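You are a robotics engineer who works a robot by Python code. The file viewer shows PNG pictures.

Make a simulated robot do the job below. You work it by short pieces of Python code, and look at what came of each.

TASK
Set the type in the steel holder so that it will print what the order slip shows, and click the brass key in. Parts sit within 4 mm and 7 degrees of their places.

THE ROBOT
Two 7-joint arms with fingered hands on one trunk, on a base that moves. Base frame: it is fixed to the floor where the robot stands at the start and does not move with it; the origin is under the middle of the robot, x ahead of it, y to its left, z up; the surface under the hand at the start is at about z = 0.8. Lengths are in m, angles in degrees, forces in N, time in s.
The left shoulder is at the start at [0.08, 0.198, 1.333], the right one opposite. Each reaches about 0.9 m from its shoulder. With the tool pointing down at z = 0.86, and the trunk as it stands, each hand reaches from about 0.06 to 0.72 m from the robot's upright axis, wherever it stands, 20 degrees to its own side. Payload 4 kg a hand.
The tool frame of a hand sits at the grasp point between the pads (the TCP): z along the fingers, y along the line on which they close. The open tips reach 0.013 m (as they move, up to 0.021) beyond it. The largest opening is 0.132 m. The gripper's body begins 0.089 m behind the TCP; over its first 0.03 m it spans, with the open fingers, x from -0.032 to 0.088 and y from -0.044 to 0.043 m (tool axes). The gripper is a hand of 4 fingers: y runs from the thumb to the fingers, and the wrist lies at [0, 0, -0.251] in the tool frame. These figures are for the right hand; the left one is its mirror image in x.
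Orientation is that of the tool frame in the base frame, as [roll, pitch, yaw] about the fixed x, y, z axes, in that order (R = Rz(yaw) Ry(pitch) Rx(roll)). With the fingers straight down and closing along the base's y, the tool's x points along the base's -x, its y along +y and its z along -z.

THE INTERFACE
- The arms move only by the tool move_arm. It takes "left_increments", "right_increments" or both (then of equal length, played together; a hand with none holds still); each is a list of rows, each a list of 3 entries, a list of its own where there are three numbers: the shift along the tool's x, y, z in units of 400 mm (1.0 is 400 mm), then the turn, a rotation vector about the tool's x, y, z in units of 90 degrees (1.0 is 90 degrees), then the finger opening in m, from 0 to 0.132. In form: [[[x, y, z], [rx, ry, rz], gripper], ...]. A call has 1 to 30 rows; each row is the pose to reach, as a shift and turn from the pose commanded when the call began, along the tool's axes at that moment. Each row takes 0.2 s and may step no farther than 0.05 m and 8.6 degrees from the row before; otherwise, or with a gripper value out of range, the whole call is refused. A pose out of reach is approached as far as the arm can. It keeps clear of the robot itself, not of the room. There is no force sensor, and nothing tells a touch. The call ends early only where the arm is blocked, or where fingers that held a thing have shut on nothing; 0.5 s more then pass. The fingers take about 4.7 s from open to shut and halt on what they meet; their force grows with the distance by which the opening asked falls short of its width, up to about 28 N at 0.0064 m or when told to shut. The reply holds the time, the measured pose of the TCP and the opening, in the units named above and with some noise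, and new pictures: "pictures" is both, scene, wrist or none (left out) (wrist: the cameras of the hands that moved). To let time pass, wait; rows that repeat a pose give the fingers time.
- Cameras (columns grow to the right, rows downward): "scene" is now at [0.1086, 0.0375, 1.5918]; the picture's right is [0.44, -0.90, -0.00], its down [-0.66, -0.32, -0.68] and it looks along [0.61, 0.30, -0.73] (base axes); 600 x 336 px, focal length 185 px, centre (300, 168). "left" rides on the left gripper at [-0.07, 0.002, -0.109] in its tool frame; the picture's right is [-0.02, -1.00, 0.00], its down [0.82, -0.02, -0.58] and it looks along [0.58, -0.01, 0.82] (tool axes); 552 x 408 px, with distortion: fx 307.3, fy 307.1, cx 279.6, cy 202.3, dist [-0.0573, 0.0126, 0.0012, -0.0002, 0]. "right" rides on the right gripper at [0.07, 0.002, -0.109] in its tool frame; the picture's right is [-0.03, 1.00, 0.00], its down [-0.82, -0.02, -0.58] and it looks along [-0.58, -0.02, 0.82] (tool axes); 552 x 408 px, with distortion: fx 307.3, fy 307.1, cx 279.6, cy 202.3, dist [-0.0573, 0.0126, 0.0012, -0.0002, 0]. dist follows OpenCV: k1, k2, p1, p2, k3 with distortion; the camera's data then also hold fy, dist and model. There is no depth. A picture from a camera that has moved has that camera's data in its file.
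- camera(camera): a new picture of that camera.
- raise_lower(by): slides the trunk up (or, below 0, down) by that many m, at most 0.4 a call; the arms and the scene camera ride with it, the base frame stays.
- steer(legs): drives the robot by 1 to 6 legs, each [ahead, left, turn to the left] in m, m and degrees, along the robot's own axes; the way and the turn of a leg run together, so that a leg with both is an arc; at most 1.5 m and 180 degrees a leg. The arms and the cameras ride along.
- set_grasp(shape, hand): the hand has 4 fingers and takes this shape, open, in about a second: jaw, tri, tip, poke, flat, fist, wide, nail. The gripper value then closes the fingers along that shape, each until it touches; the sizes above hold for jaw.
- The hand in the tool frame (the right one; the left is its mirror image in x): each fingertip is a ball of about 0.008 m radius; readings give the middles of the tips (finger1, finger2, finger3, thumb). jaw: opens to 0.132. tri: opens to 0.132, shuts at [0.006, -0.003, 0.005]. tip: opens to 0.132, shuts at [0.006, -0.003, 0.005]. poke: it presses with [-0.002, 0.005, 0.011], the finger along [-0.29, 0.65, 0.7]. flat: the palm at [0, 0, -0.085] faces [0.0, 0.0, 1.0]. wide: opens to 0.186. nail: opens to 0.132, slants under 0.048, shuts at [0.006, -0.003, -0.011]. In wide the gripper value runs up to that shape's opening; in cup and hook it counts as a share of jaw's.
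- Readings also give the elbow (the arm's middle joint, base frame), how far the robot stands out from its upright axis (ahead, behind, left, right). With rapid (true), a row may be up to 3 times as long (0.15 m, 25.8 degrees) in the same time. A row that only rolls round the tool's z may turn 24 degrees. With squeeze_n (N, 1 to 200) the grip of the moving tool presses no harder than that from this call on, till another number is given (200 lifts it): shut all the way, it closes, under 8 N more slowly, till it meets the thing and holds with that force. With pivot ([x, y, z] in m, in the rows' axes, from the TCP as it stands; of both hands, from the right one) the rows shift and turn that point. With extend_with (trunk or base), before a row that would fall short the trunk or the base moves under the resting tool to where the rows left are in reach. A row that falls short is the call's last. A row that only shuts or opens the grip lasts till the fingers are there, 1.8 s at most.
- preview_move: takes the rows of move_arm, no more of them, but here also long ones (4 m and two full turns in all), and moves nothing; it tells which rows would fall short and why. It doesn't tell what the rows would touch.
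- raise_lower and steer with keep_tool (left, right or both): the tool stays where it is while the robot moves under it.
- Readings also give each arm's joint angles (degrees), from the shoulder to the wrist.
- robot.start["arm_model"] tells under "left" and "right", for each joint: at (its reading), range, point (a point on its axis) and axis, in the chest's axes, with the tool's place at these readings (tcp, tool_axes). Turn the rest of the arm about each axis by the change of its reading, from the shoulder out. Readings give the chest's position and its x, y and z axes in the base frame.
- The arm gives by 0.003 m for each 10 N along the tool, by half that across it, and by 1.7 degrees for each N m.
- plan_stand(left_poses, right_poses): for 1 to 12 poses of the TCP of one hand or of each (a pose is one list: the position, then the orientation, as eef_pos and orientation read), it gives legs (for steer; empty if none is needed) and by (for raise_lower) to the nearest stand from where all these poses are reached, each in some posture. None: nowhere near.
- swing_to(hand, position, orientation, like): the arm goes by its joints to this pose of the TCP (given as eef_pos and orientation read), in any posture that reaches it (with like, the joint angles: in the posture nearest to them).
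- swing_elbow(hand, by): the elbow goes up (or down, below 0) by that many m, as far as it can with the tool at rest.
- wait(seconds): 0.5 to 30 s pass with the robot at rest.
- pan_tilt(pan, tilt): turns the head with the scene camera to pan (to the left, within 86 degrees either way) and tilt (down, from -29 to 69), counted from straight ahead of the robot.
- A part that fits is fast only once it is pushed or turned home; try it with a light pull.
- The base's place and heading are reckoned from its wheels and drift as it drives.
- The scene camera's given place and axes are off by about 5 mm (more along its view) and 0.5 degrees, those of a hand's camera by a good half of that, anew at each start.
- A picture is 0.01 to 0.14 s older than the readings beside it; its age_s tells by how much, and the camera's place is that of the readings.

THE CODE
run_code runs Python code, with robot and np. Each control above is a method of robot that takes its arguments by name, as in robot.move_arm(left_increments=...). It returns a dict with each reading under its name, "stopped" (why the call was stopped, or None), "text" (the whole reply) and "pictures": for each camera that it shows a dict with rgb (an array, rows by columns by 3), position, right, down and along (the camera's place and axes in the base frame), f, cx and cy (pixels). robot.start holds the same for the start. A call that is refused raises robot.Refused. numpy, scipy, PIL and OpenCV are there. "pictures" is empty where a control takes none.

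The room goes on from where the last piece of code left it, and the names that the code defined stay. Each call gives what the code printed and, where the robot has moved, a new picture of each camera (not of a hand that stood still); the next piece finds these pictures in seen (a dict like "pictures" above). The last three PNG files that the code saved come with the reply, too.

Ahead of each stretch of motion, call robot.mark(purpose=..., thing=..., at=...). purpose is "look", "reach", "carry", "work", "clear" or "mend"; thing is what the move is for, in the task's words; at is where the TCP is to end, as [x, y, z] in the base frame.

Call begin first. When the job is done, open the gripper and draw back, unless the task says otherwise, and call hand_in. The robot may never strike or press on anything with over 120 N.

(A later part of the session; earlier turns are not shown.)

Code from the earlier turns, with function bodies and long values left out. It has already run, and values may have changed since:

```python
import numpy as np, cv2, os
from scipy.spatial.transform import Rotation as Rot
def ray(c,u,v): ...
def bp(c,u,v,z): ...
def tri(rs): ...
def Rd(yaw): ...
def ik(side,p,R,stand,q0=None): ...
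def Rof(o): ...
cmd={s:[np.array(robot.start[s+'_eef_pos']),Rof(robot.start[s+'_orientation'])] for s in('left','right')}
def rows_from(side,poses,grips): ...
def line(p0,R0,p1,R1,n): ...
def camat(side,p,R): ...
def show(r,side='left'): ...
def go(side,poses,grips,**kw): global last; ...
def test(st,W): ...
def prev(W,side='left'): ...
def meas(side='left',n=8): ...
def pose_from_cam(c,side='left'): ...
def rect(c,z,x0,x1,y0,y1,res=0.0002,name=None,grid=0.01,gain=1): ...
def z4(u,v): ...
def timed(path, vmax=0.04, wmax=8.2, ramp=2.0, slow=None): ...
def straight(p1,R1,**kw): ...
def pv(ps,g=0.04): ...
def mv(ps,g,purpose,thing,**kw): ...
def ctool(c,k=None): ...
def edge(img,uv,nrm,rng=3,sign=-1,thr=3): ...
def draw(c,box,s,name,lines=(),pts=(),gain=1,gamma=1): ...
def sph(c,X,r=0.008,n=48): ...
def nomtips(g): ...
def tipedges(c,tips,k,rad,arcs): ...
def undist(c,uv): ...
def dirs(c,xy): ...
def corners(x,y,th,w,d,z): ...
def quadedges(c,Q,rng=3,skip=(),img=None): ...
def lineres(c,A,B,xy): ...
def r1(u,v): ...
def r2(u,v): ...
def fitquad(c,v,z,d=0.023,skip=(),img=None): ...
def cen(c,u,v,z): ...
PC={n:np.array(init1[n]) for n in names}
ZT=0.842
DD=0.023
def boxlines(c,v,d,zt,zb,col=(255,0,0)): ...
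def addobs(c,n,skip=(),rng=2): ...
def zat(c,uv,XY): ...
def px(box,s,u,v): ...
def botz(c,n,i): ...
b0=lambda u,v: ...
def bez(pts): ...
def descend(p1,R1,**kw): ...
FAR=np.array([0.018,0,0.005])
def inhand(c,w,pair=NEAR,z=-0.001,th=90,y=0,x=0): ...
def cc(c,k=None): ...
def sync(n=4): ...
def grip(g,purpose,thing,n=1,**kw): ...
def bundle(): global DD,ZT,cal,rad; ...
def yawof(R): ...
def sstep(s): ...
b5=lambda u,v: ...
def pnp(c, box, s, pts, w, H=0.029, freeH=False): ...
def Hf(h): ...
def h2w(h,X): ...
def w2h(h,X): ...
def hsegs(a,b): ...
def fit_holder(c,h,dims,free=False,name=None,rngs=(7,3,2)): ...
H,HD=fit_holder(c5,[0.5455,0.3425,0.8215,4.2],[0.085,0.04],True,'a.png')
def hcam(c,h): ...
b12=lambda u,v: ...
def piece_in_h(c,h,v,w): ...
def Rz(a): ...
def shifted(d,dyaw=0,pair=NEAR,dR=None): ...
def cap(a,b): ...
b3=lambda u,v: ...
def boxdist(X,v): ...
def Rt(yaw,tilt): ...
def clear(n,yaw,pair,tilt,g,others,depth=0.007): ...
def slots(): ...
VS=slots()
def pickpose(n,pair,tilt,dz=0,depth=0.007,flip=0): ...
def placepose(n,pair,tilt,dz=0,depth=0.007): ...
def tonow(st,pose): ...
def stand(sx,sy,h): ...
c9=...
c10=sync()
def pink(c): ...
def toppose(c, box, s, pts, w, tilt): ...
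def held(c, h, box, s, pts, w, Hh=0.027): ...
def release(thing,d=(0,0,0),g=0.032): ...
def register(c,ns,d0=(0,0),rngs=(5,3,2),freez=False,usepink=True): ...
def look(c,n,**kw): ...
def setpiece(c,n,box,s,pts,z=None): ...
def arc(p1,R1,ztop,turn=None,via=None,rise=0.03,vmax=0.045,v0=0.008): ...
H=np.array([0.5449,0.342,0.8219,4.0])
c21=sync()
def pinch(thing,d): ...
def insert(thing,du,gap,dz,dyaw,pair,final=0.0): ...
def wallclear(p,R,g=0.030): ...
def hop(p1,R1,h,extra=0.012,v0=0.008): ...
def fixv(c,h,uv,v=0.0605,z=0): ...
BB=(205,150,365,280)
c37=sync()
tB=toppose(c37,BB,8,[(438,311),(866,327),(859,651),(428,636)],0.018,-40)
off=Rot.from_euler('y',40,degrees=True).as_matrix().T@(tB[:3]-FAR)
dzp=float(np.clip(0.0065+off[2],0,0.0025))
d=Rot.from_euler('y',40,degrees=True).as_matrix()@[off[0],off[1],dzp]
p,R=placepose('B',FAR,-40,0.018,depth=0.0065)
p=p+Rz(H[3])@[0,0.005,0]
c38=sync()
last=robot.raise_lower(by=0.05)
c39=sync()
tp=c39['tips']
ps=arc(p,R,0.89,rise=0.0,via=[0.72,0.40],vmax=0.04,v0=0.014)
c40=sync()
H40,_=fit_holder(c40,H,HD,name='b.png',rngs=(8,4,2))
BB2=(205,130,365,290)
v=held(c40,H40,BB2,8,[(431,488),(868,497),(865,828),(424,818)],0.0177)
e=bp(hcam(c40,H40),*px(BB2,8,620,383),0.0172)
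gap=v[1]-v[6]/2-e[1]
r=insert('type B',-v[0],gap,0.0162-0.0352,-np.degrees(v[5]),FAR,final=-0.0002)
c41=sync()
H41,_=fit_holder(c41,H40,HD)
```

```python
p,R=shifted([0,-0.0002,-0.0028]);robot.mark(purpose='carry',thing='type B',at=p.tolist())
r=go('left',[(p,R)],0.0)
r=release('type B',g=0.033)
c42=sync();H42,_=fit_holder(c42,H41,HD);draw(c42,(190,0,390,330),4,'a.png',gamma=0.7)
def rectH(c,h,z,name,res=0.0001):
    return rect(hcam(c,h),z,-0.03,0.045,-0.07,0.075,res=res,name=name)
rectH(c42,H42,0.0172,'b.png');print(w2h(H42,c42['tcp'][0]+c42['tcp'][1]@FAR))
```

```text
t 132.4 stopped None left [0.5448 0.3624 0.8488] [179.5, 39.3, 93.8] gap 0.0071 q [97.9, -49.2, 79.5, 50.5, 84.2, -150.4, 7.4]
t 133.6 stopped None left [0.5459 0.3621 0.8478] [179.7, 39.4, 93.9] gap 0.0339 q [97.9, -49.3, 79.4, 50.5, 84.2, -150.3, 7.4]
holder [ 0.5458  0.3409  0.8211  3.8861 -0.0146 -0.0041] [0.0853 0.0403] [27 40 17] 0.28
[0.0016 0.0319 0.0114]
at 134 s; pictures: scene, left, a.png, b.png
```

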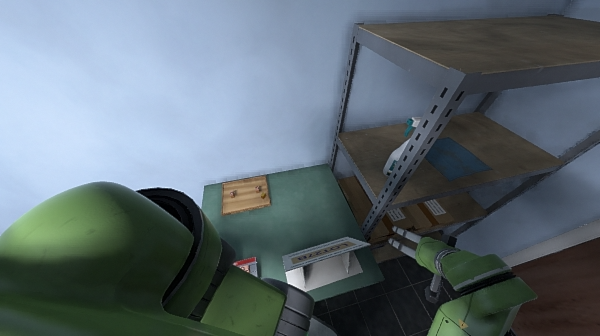

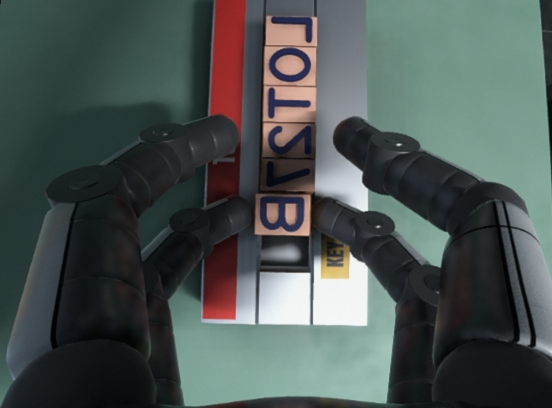

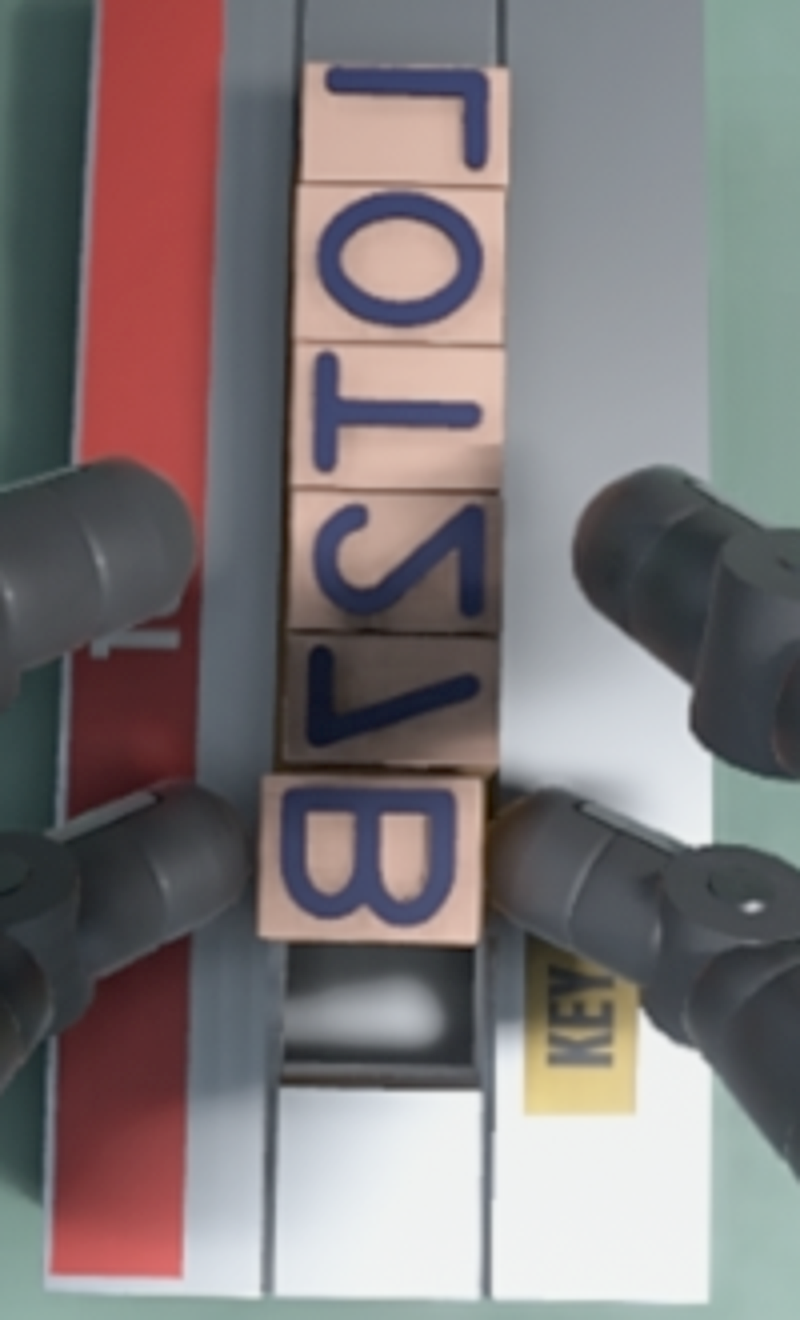

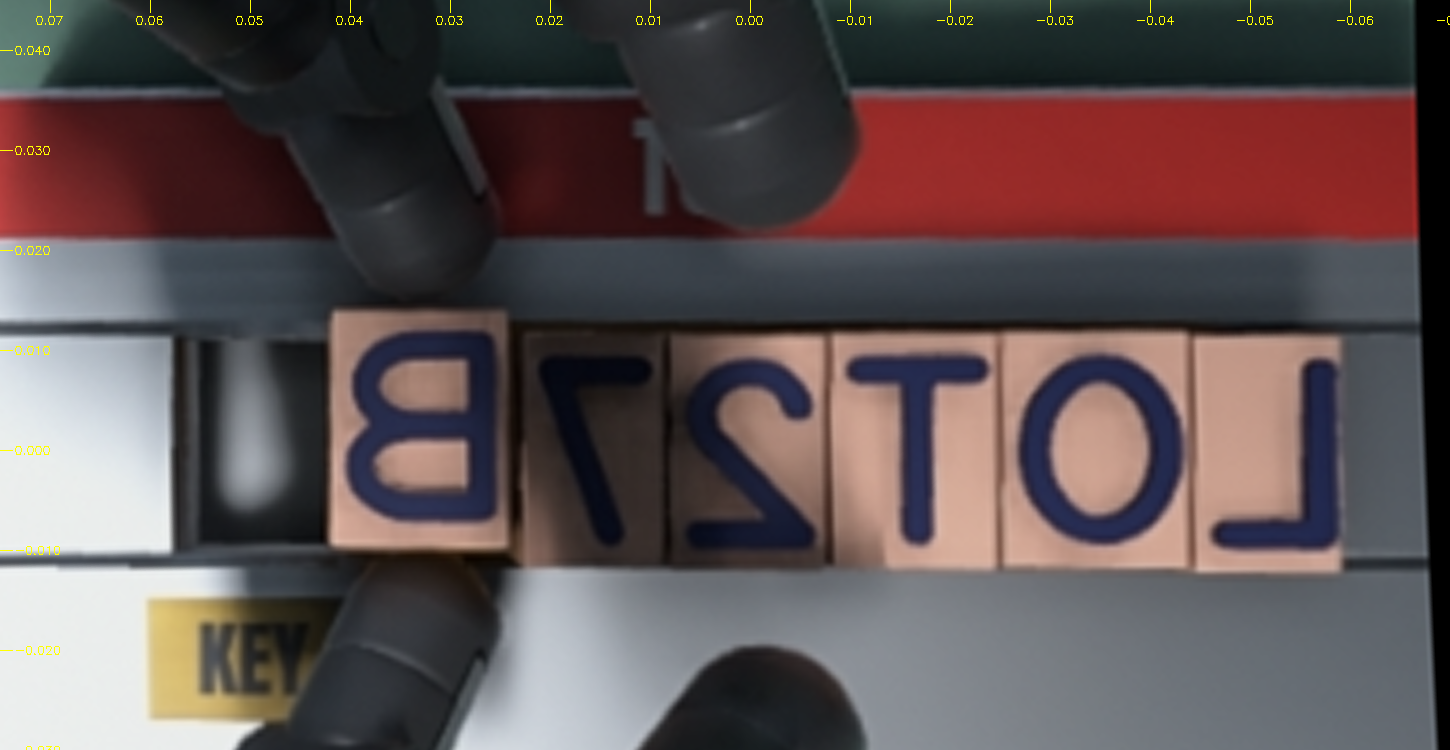

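```python
print(c41['tips'],c42['tips'])
r=release('type B',g=0.042)
c43=sync();print(c43['tips']);H43,_=fit_holder(c43,H41,HD);draw(c43,BB2,8,'a.png',gamma=0.6)
rectH(c43,H43,0.0172,'b.png');print(w2h(H43,c43['tcp'][0]+c43['tcp'][1]@FAR))
```

```text
[[-0.0175  0.0077  0.0053]
 [ 0.0184  0.017   0.005 ]
 [ 0.0185 -0.0191  0.0053]
 [-0.0188 -0.006   0.0048]] [[-0.0181  0.0259  0.005 ]
 [ 0.018   0.0215  0.004 ]
 [ 0.0184 -0.0198  0.0038]
 [-0.0196 -0.0265  0.0061]]
t 134.5 stopped None left [0.5455 0.3642 0.8488] [179.4, 39.2, 93.7] gap 0.0438 q [97.9, -49.3, 79.6, 50.5, 84.3, -150.4, 7.5]
[[-0.018   0.0287  0.0045]
 [ 0.0181  0.0329  0.0047]
 [ 0.0173 -0.0319  0.005 ]
 [-0.0188 -0.0291  0.0053]]
holder [0.5449 0.3416 0.8211 3.8678 0.0109 0.0336] [0.0853 0.0403] [27 39 18] 0.17
[0.0022 0.0333 0.0125]
at 134 s; pictures: scene, left, a.png, b.png
```

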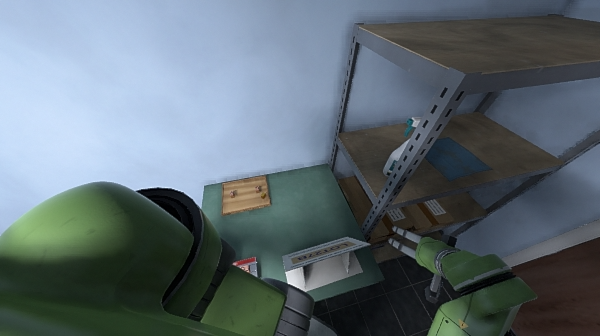

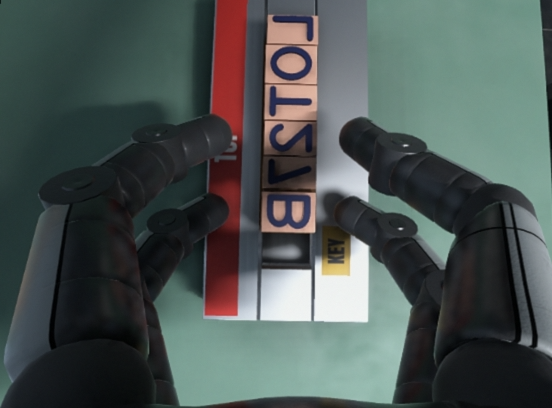

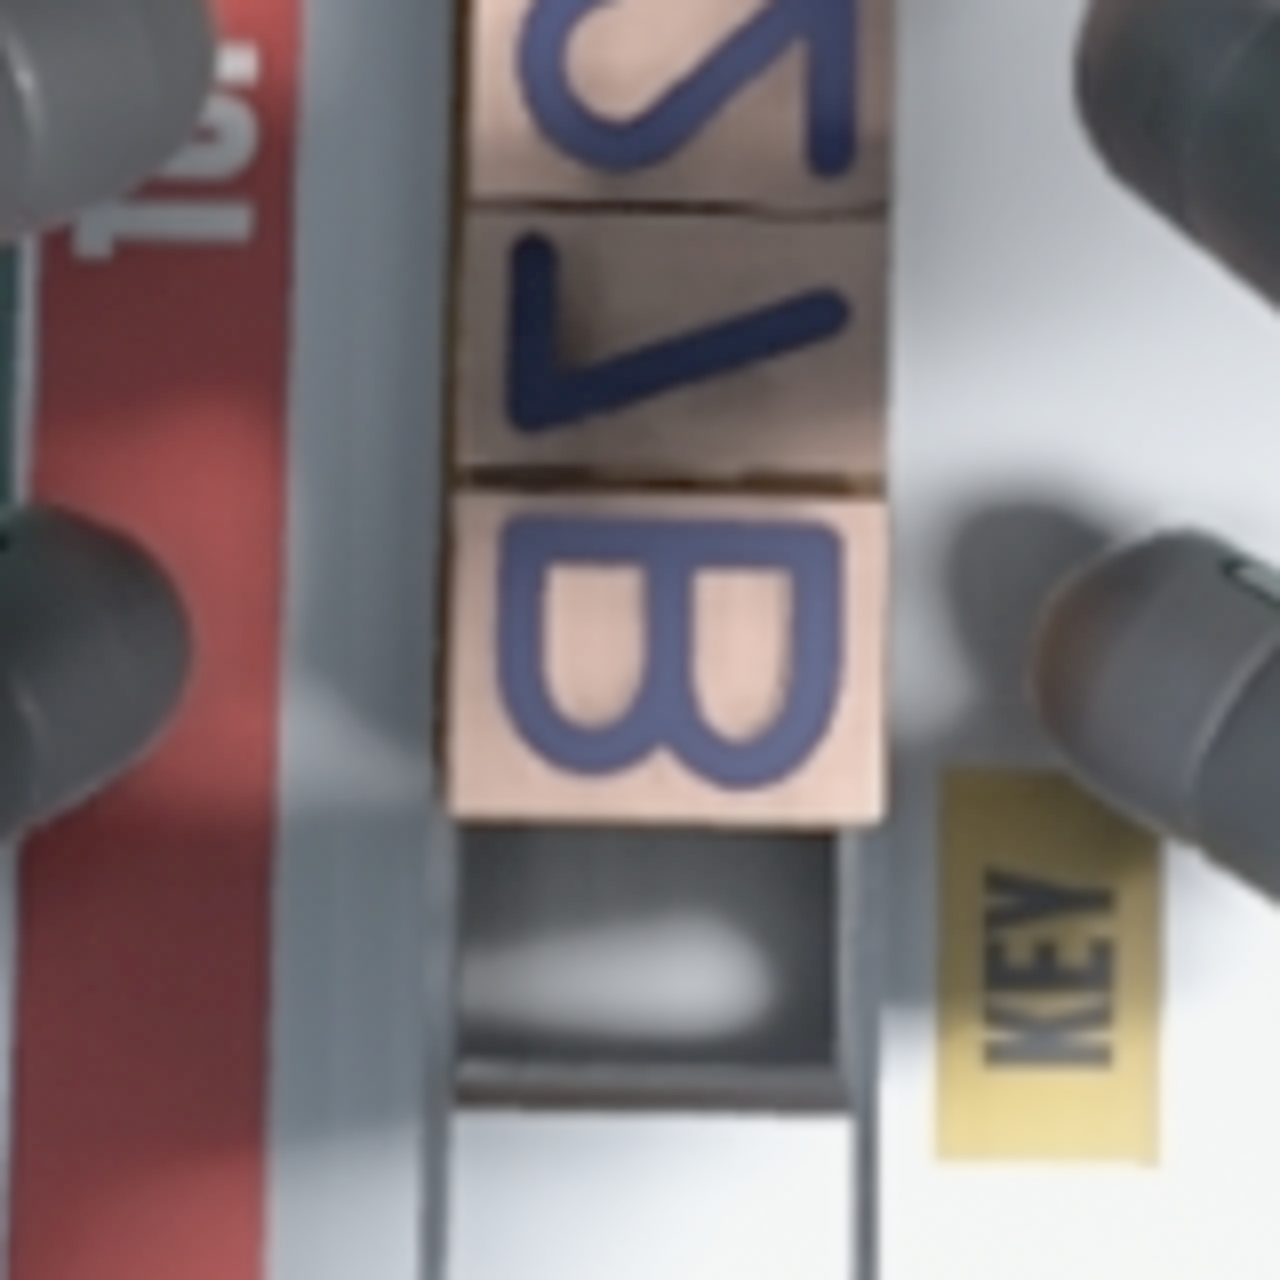

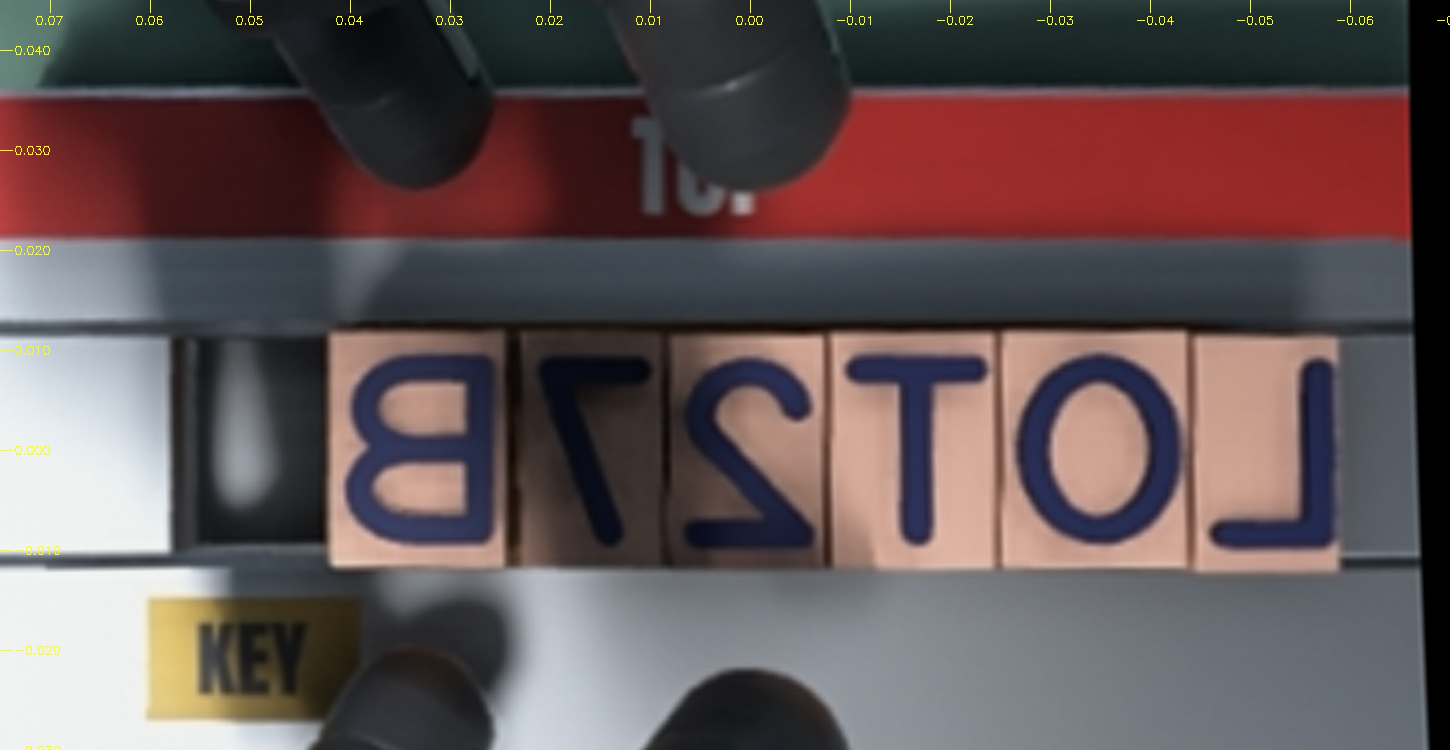

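```python
bk=lambda u,v:px((265,240),12,u,v);b9=lambda u,v:px((76,0),4,u,v);b10=lambda u,v:px((130,60),5,u,v)
K1=tri([ray(cc(c21),*bk(230,600)),ray(cc(c9),*b9(1007,476)),ray(cc(c10),*b10(1082,243))])
K2=tri([ray(cc(c21),*bk(657,582)),ray(cc(c9),*b9(932,318))])
K3=tri([ray(cc(c21),*bk(660,745)),ray(cc(c9),*b9(1037,265))])
K4=tri([ray(cc(c21),*bk(256,762)),ray(cc(c9),*b9(1109,420)),ray(cc(c10),*b10(1248,160))])
print(K1,K2,K3,K4,sep='\n');print('bottom',zat(cc(c21),bk(224,252),K1[0]),zat(cc(c21),bk(612,228),K2[0]))
print(PC['K'],clear('K',53,FAR,-29,0.036,'P5',depth=0.01))
p,R=pickpose('K',FAR,-29,0.028,depth=0.0065,flip=-180)
ps=arc(p,R,0.89,rise=0.02,via=[0.72,0.38],v0=0.012,vmax=0.04);print(len(ps),min(wallclear(*q,g=0.033) for q in ps),pv(ps))
r=mv(ps,[0.046]*5+[0.034]*(len(ps)-5),'reach','brass key');print(r['chest position'])
c44=sync();draw(c44,BB,8,'a.png',boxlines(cc(c44),PC['K'],DD,0.835,0.81)[:1],gamma=0.6)
```

```text
(array([0.8845, 0.2287, 0.8359]), [0.0, 0.0002, 0.0002])
(array([0.9032, 0.2143, 0.8362]), [0.0005, 0.0005])
(array([0.8934, 0.2007, 0.8344]), [0.0004, 0.0004])
(array([0.8748, 0.2151, 0.8342]), [0.0, 0.0004, 0.0004])
bottom 0.810038604582508 0.8096304534428089
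[  0.8893   0.2153 143.1268   0.0142] (27.7, 'P')
15 (33, 18) every row is in reach
t 138.1 stopped None left [0.8801 0.2015 0.8667] [179.9, 29.9, 53.0] gap 0.0344 q [39.3, 35.1, 27.4, 17.2, 65.4, -122.9, 2.2]
[0.2198, 0.1608, 1.36]
at 138 s; pictures: scene, left, a.png
```

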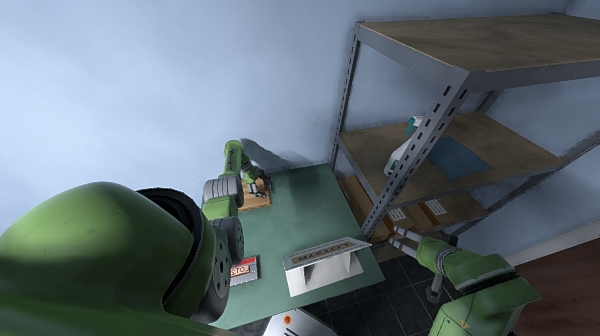

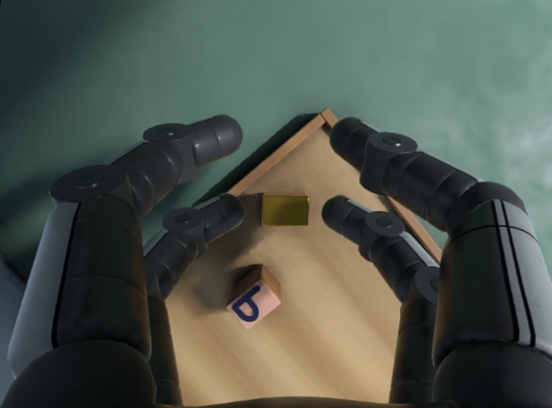

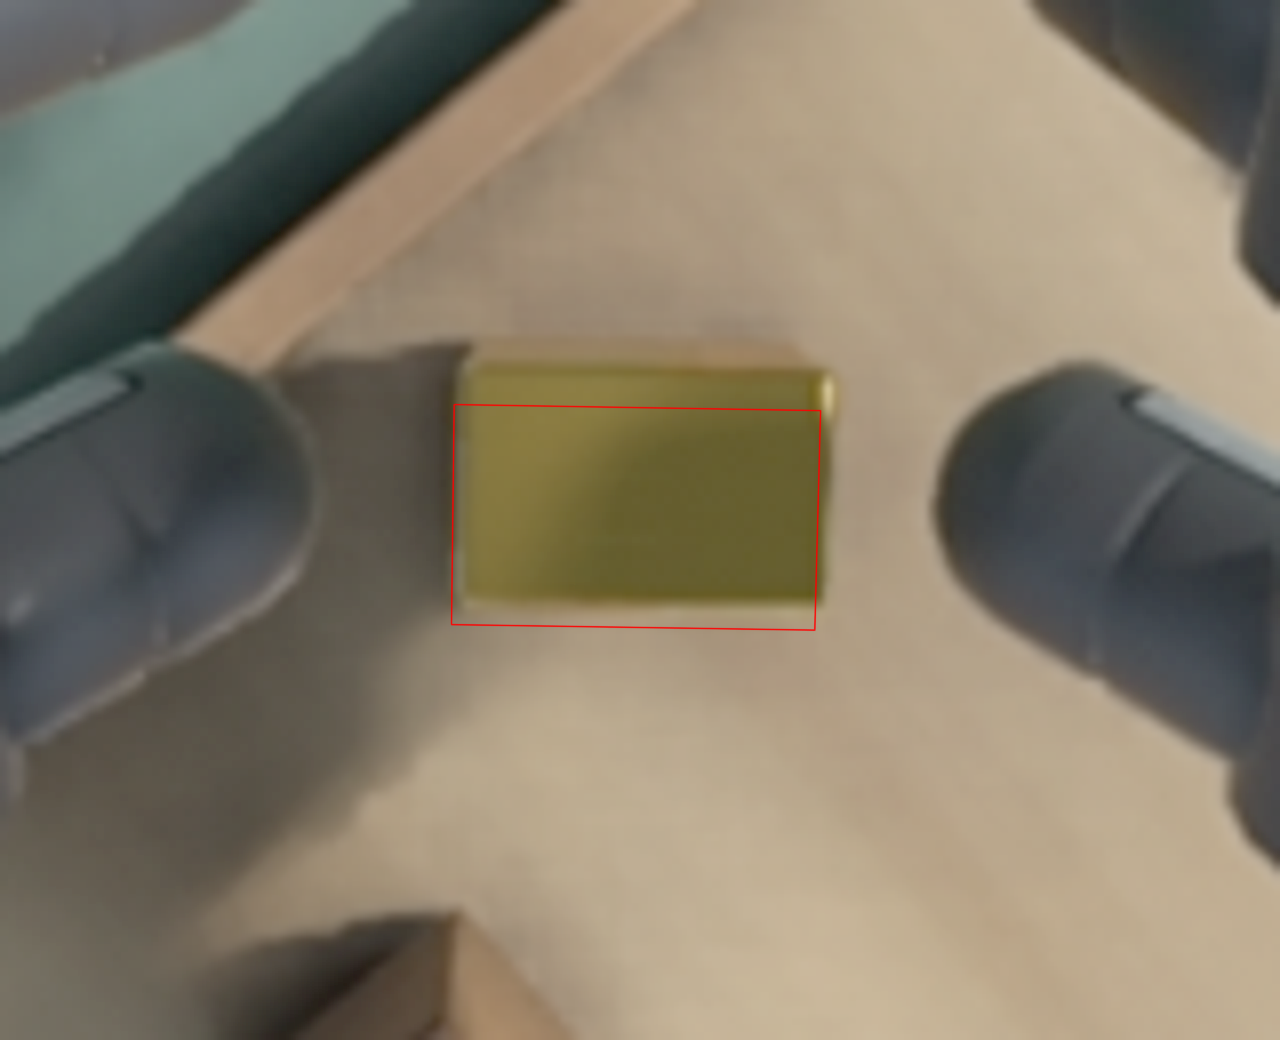

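```python
ZK=0.8353
setpiece(c44,'K',BB,8,[(457,360),(835,367),(827,606),(456,604)],z=ZK)
p,R=pickpose('K',FAR,-29,0,depth=ZT-ZK+0.006)
r=mv(descend(p,R,vmax=0.011),0.030,'reach','brass key')
c45=sync();draw(c45,BB,8,'a.png',gamma=0.6)
```

```text
K [  0.8876   0.2139 -36.6826   0.0155] change [  -0.0017   -0.0014 -179.8094    0.0013] depth 0.023922551226643683
t 140.1 stopped None left [0.8799 0.203  0.8431] [179.8, 29.0, 53.0] gap 0.0292 q [39.1, 37.2, 21.3, 18.3, 61.7, -117.8, -1.7]
at 140 s; pictures: scene, left, a.png
```

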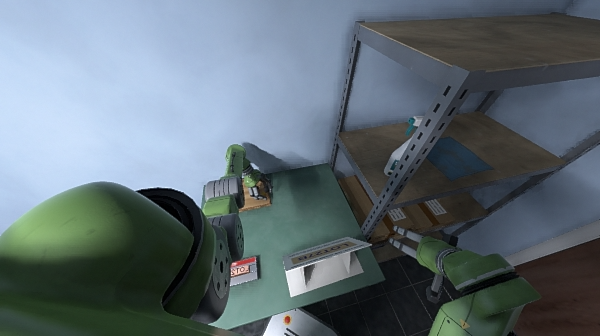

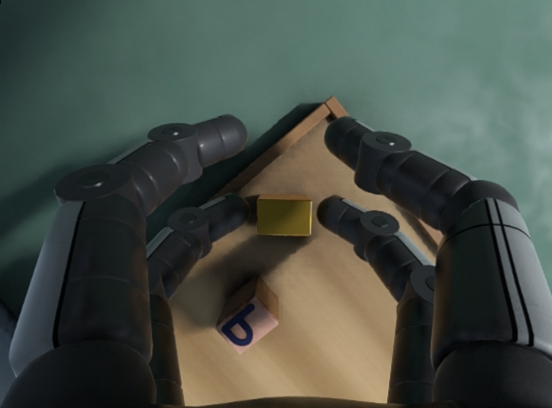

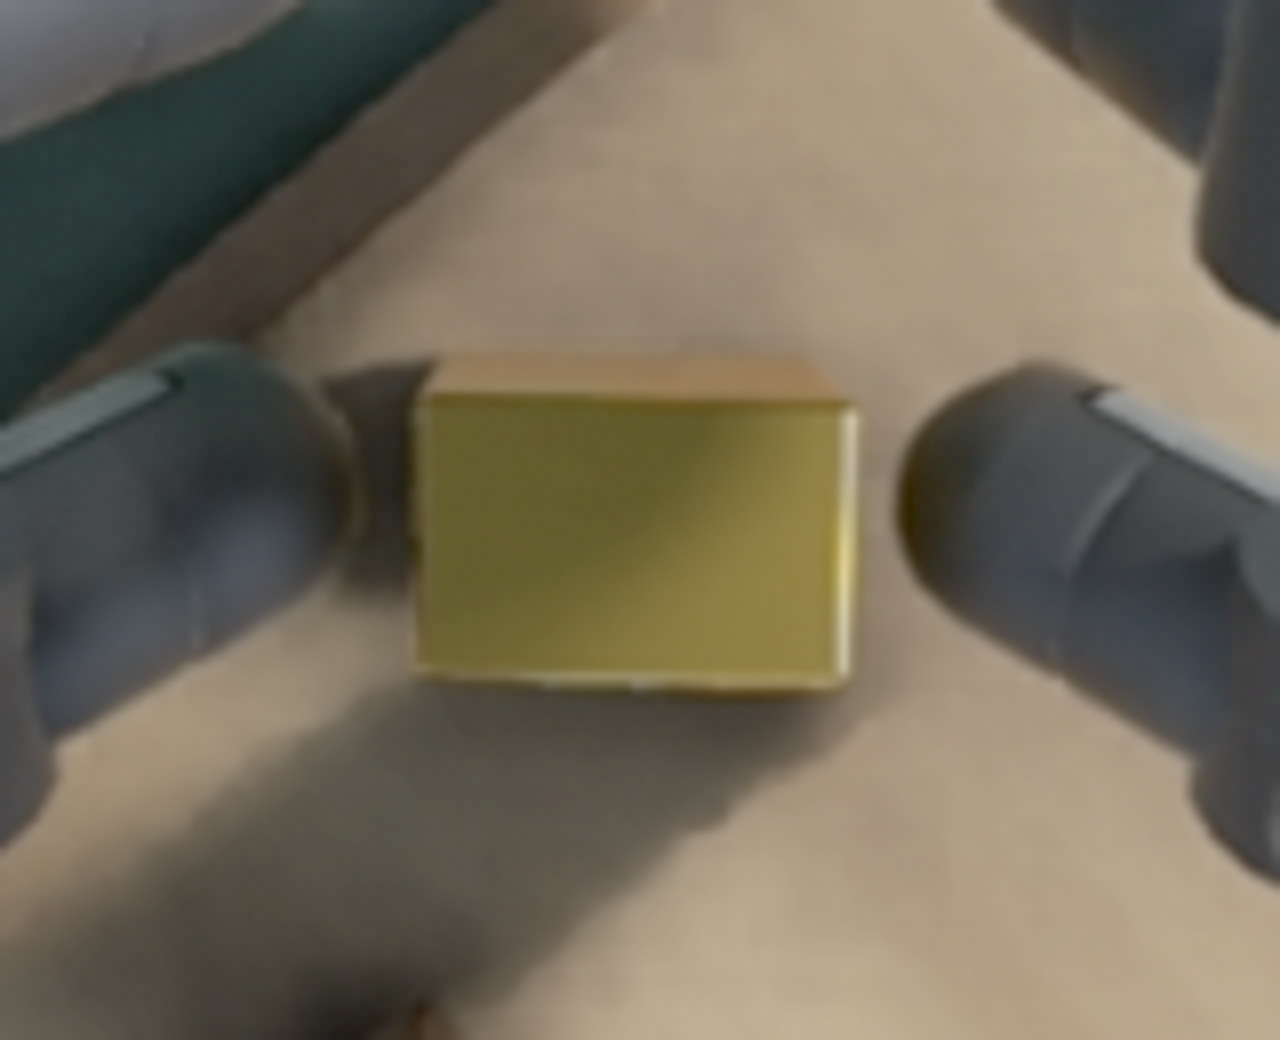

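```python
tK=toppose(c45,BB,8,[(416,392),(860,402),(851,692),(415,680)],0.0154,-29)
Ry=Rot.from_euler('y',29,degrees=True).as_matrix();off=Ry.T@(tK[:3]-FAR)
d=Ry@[off[0],off[1],float(np.clip(0.0068+off[2],0,0.002))]
if np.linalg.norm(d)<0.0008:d=np.zeros(3)
print(d)
r=pinch('brass key',d);tp=np.array(r['left_fingertips']);assert 0.032<tp[1,1]-tp[2,1]<0.039
p0,R0=cmd['left']
r=mv([(p0+[0,0,z],R0) for z in(0.005,0.013)],0.0,'carry','brass key')
c46=sync();print(c46['tips']);draw(c46,BB,8,'a.png',gamma=0.6)
```

```text
top centre [ 0.0149 -0.0002 -0.003 ] from pinch (along, across, down) [ 0.0011 -0.0002 -0.0085] yaw 0.3 w 0.0155 rms 0.16
[ 0.001  -0.0002 -0.0006]
t 141.9 stopped None left [0.8808 0.204  0.8433] [179.8, 29.0, 52.9] gap 0.0029 q [39.3, 37.6, 20.9, 18.2, 61.6, -117.7, -1.9]
[[-0.0181, 0.0085, 0.0045], [0.0181, 0.0176, 0.0051], [0.0186, -0.0193, 0.0048], [-0.0196, -0.004, 0.0054]]
t 142.8 stopped None left [0.8802 0.2035 0.8562] [179.7, 29.0, 52.9] gap 0.004 q [39.2, 35.0, 25.7, 18.0, 63.3, -120.6, 0.5]
[[-0.0181  0.0085  0.0045]
 [ 0.0181  0.0176  0.0051]
 [ 0.0186 -0.0193  0.0048]
 [-0.0196 -0.004   0.0054]]
at 143 s; pictures: scene, left, a.png
```

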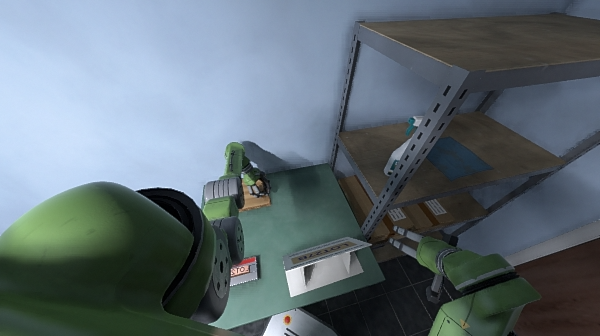

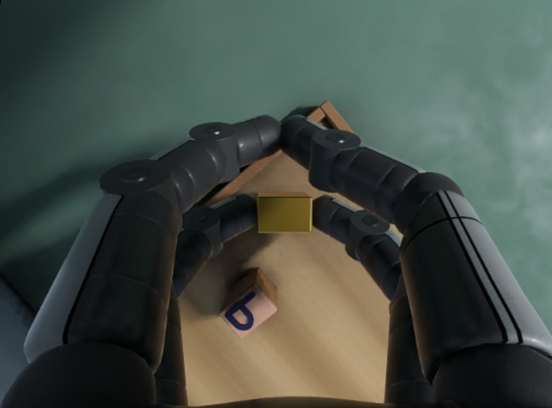

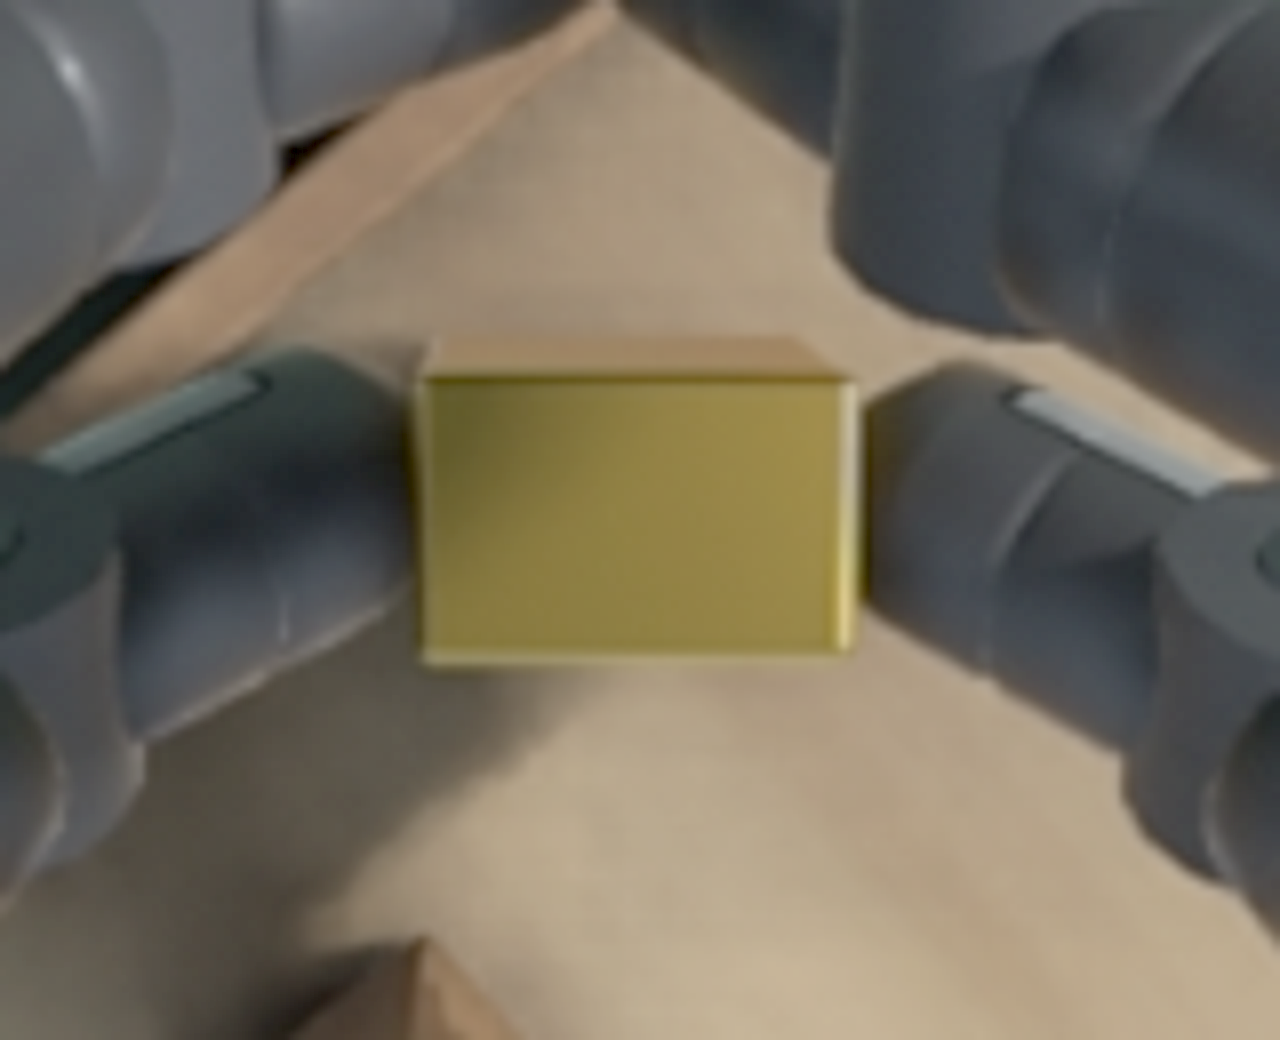

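```python
H=np.array([0.545,0.3412,0.8213,3.9])
R=Rt(H[3]+90-1.0,-29);p=h2w(H,[0,0.0545,0.026])-R@FAR
ps=arc(p,R,0.882,rise=0.006,via=[0.70,0.44],vmax=0.04,v0=0.012);print(np.array([w2h(H,q[0]+q[1]@FAR) for q in ps[-6:]]))
r=mv(ps,0.0,'carry','brass key');print(r['chest position'])
c47=sync();H47,_=fit_holder(c47,H,HD,name='b.png',rngs=(8,4,2));BK=(225,150,345,260);draw(c47,BK,11,'a.png',gamma=0.6)
print(w2h(H47,c47['tcp'][0]+c47['tcp'][1]@FAR))
```

```text
[[0.1147 0.0352 0.0442]
 [0.0781 0.0482 0.0427]
 [0.0414 0.0555 0.0396]
 [0.0157 0.0565 0.0354]
 [0.0018 0.0549 0.0295]
 [0.     0.0545 0.026 ]]
t 146.4 stopped None left [0.5406 0.3804 0.8611] [179.8, 28.5, 92.8] gap 0.0056 q [95.6, -55.4, 78.6, 65.2, 75.3, -146.2, 5.2]
[0.2172, 0.1598, 1.3629]
holder [ 0.5458  0.3409  0.8213  4.0516  0.0157 -0.061 ] [0.0853 0.0403] [17 39 17] 0.15
[-0.0021  0.0532  0.0268]
at 146 s; pictures: scene, left, b.png, a.png
```

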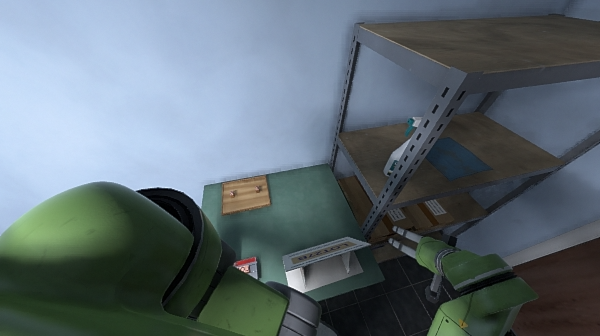

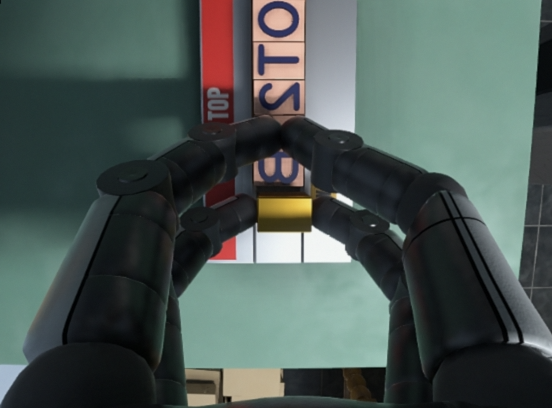

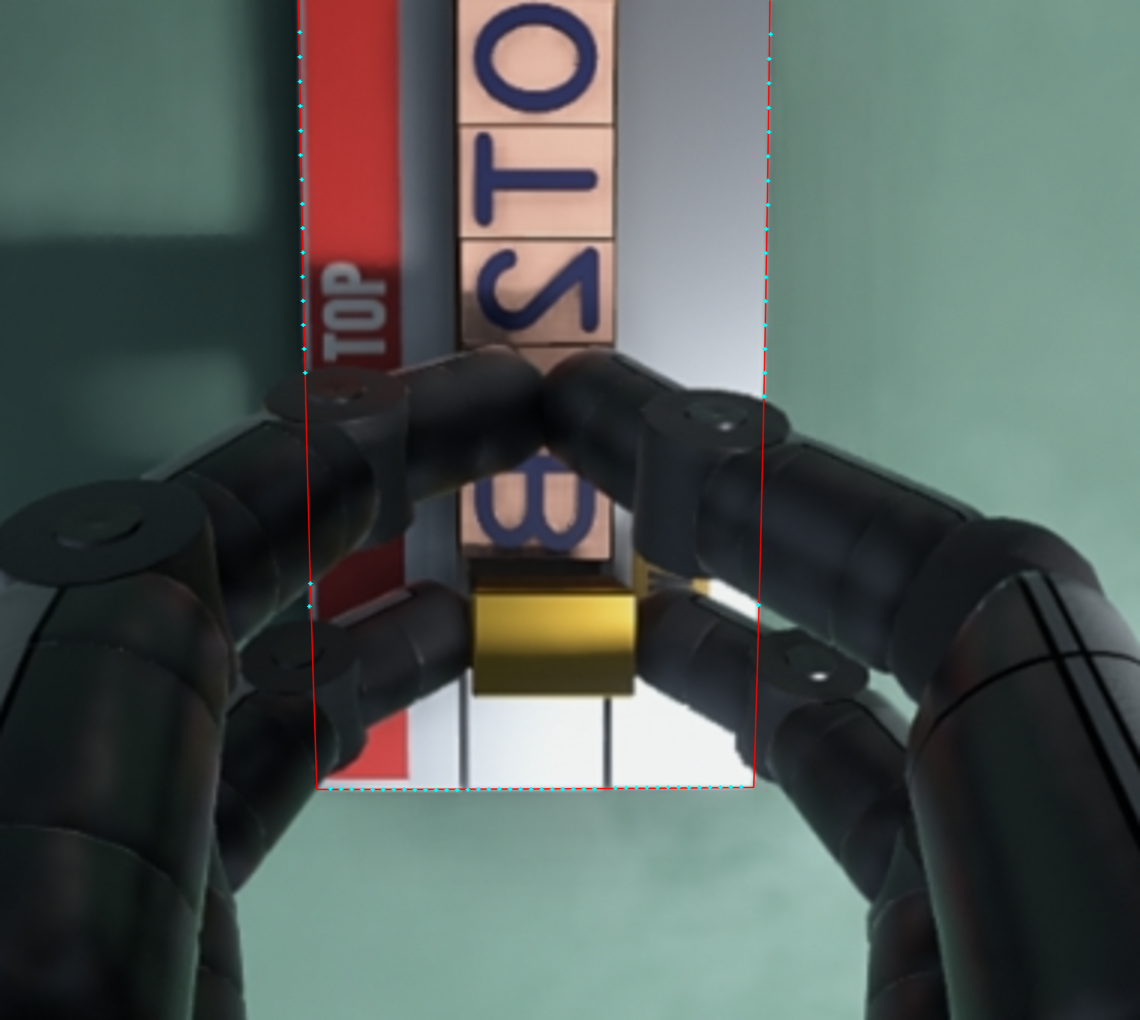

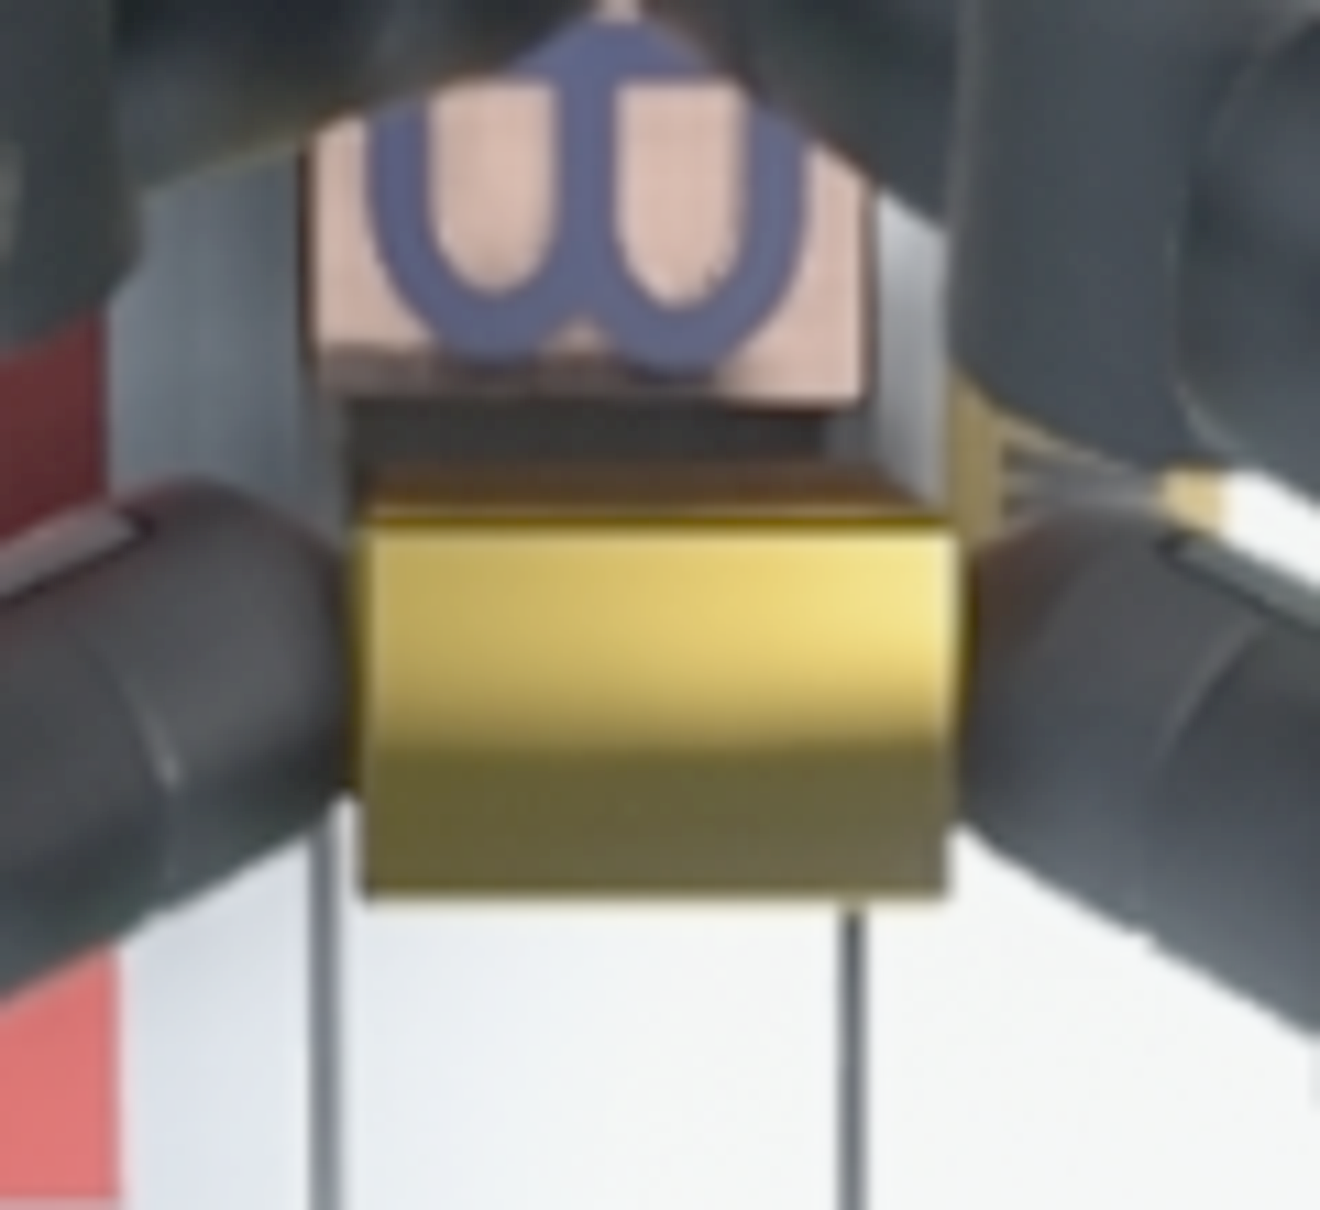

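```python
Hc=hcam(c47,H47)
Q=np.array([bp(Hc,*px(BK,11,*p),0.0336) for p in[(354,512),(966,518),(953,912),(357,908)]]);print(Q,Q.mean(0))
u=(Q[0]-Q[1]+Q[3]-Q[2])/2;yw=np.degrees(np.arctan2(u[1],u[0]));print('yaw',yw)
bn=bp(Hc,*px(BK,11,630,463),0.0336-0.0254);e=bp(Hc,*px(BK,11,590,400),0.0172);print('bottom near',bn,'B',e)
m=Q.mean(0);du=-(m[0]+bn[0])/2;dv=(e[1]+0.0006)-bn[1];print(du,dv);assert abs(du)<0.004 and -0.005<dv<0
p,R=shifted([du,dv,-0.006],-yw,FAR)
ps=descend(p,R,vmax=0.004)
ps+=[(p-[0,0,z],R) for z in(0.003,0.007,0.010,0.012)]
r=mv(ps,0.0,'carry','brass key')
c48=sync();H48,_=fit_holder(c48,H47,HD);draw(c48,BK,11,'a.png',gamma=0.6)
print(w2h(H48,c48['tcp'][0]+c48['tcp'][1]@FAR),c48['tips'])
```

```text
[[ 0.0093  0.0453  0.0336]
 [-0.0144  0.0456  0.0336]
 [-0.0141  0.0612  0.0336]
 [ 0.0094  0.061   0.0336]] [-0.0024  0.0533  0.0336]
yaw -0.6333974804623788
bottom near [-0.0018  0.0455  0.0082] B [0.0001 0.042  0.0172]
0.0021447121050433937 -0.0028937621799010257
t 148.7 stopped None left [0.5428 0.3789 0.8476] [179.8, 28.5, 93.6] gap 0.0058 q [95.2, -53.2, 74.9, 65.5, 72.9, -142.5, 3.2]
holder [0.5451 0.3419 0.8221 3.8399 0.0015 0.0456] [0.0853 0.0403] [16 39 17] 0.19
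[0.0003 0.0505 0.0125] [[-0.0178  0.0085  0.0045]
 [ 0.0181  0.0176  0.0051]
 [ 0.0174 -0.0175  0.0048]
 [-0.02   -0.0042  0.0041]]
at 149 s; pictures: scene, left, a.png
```

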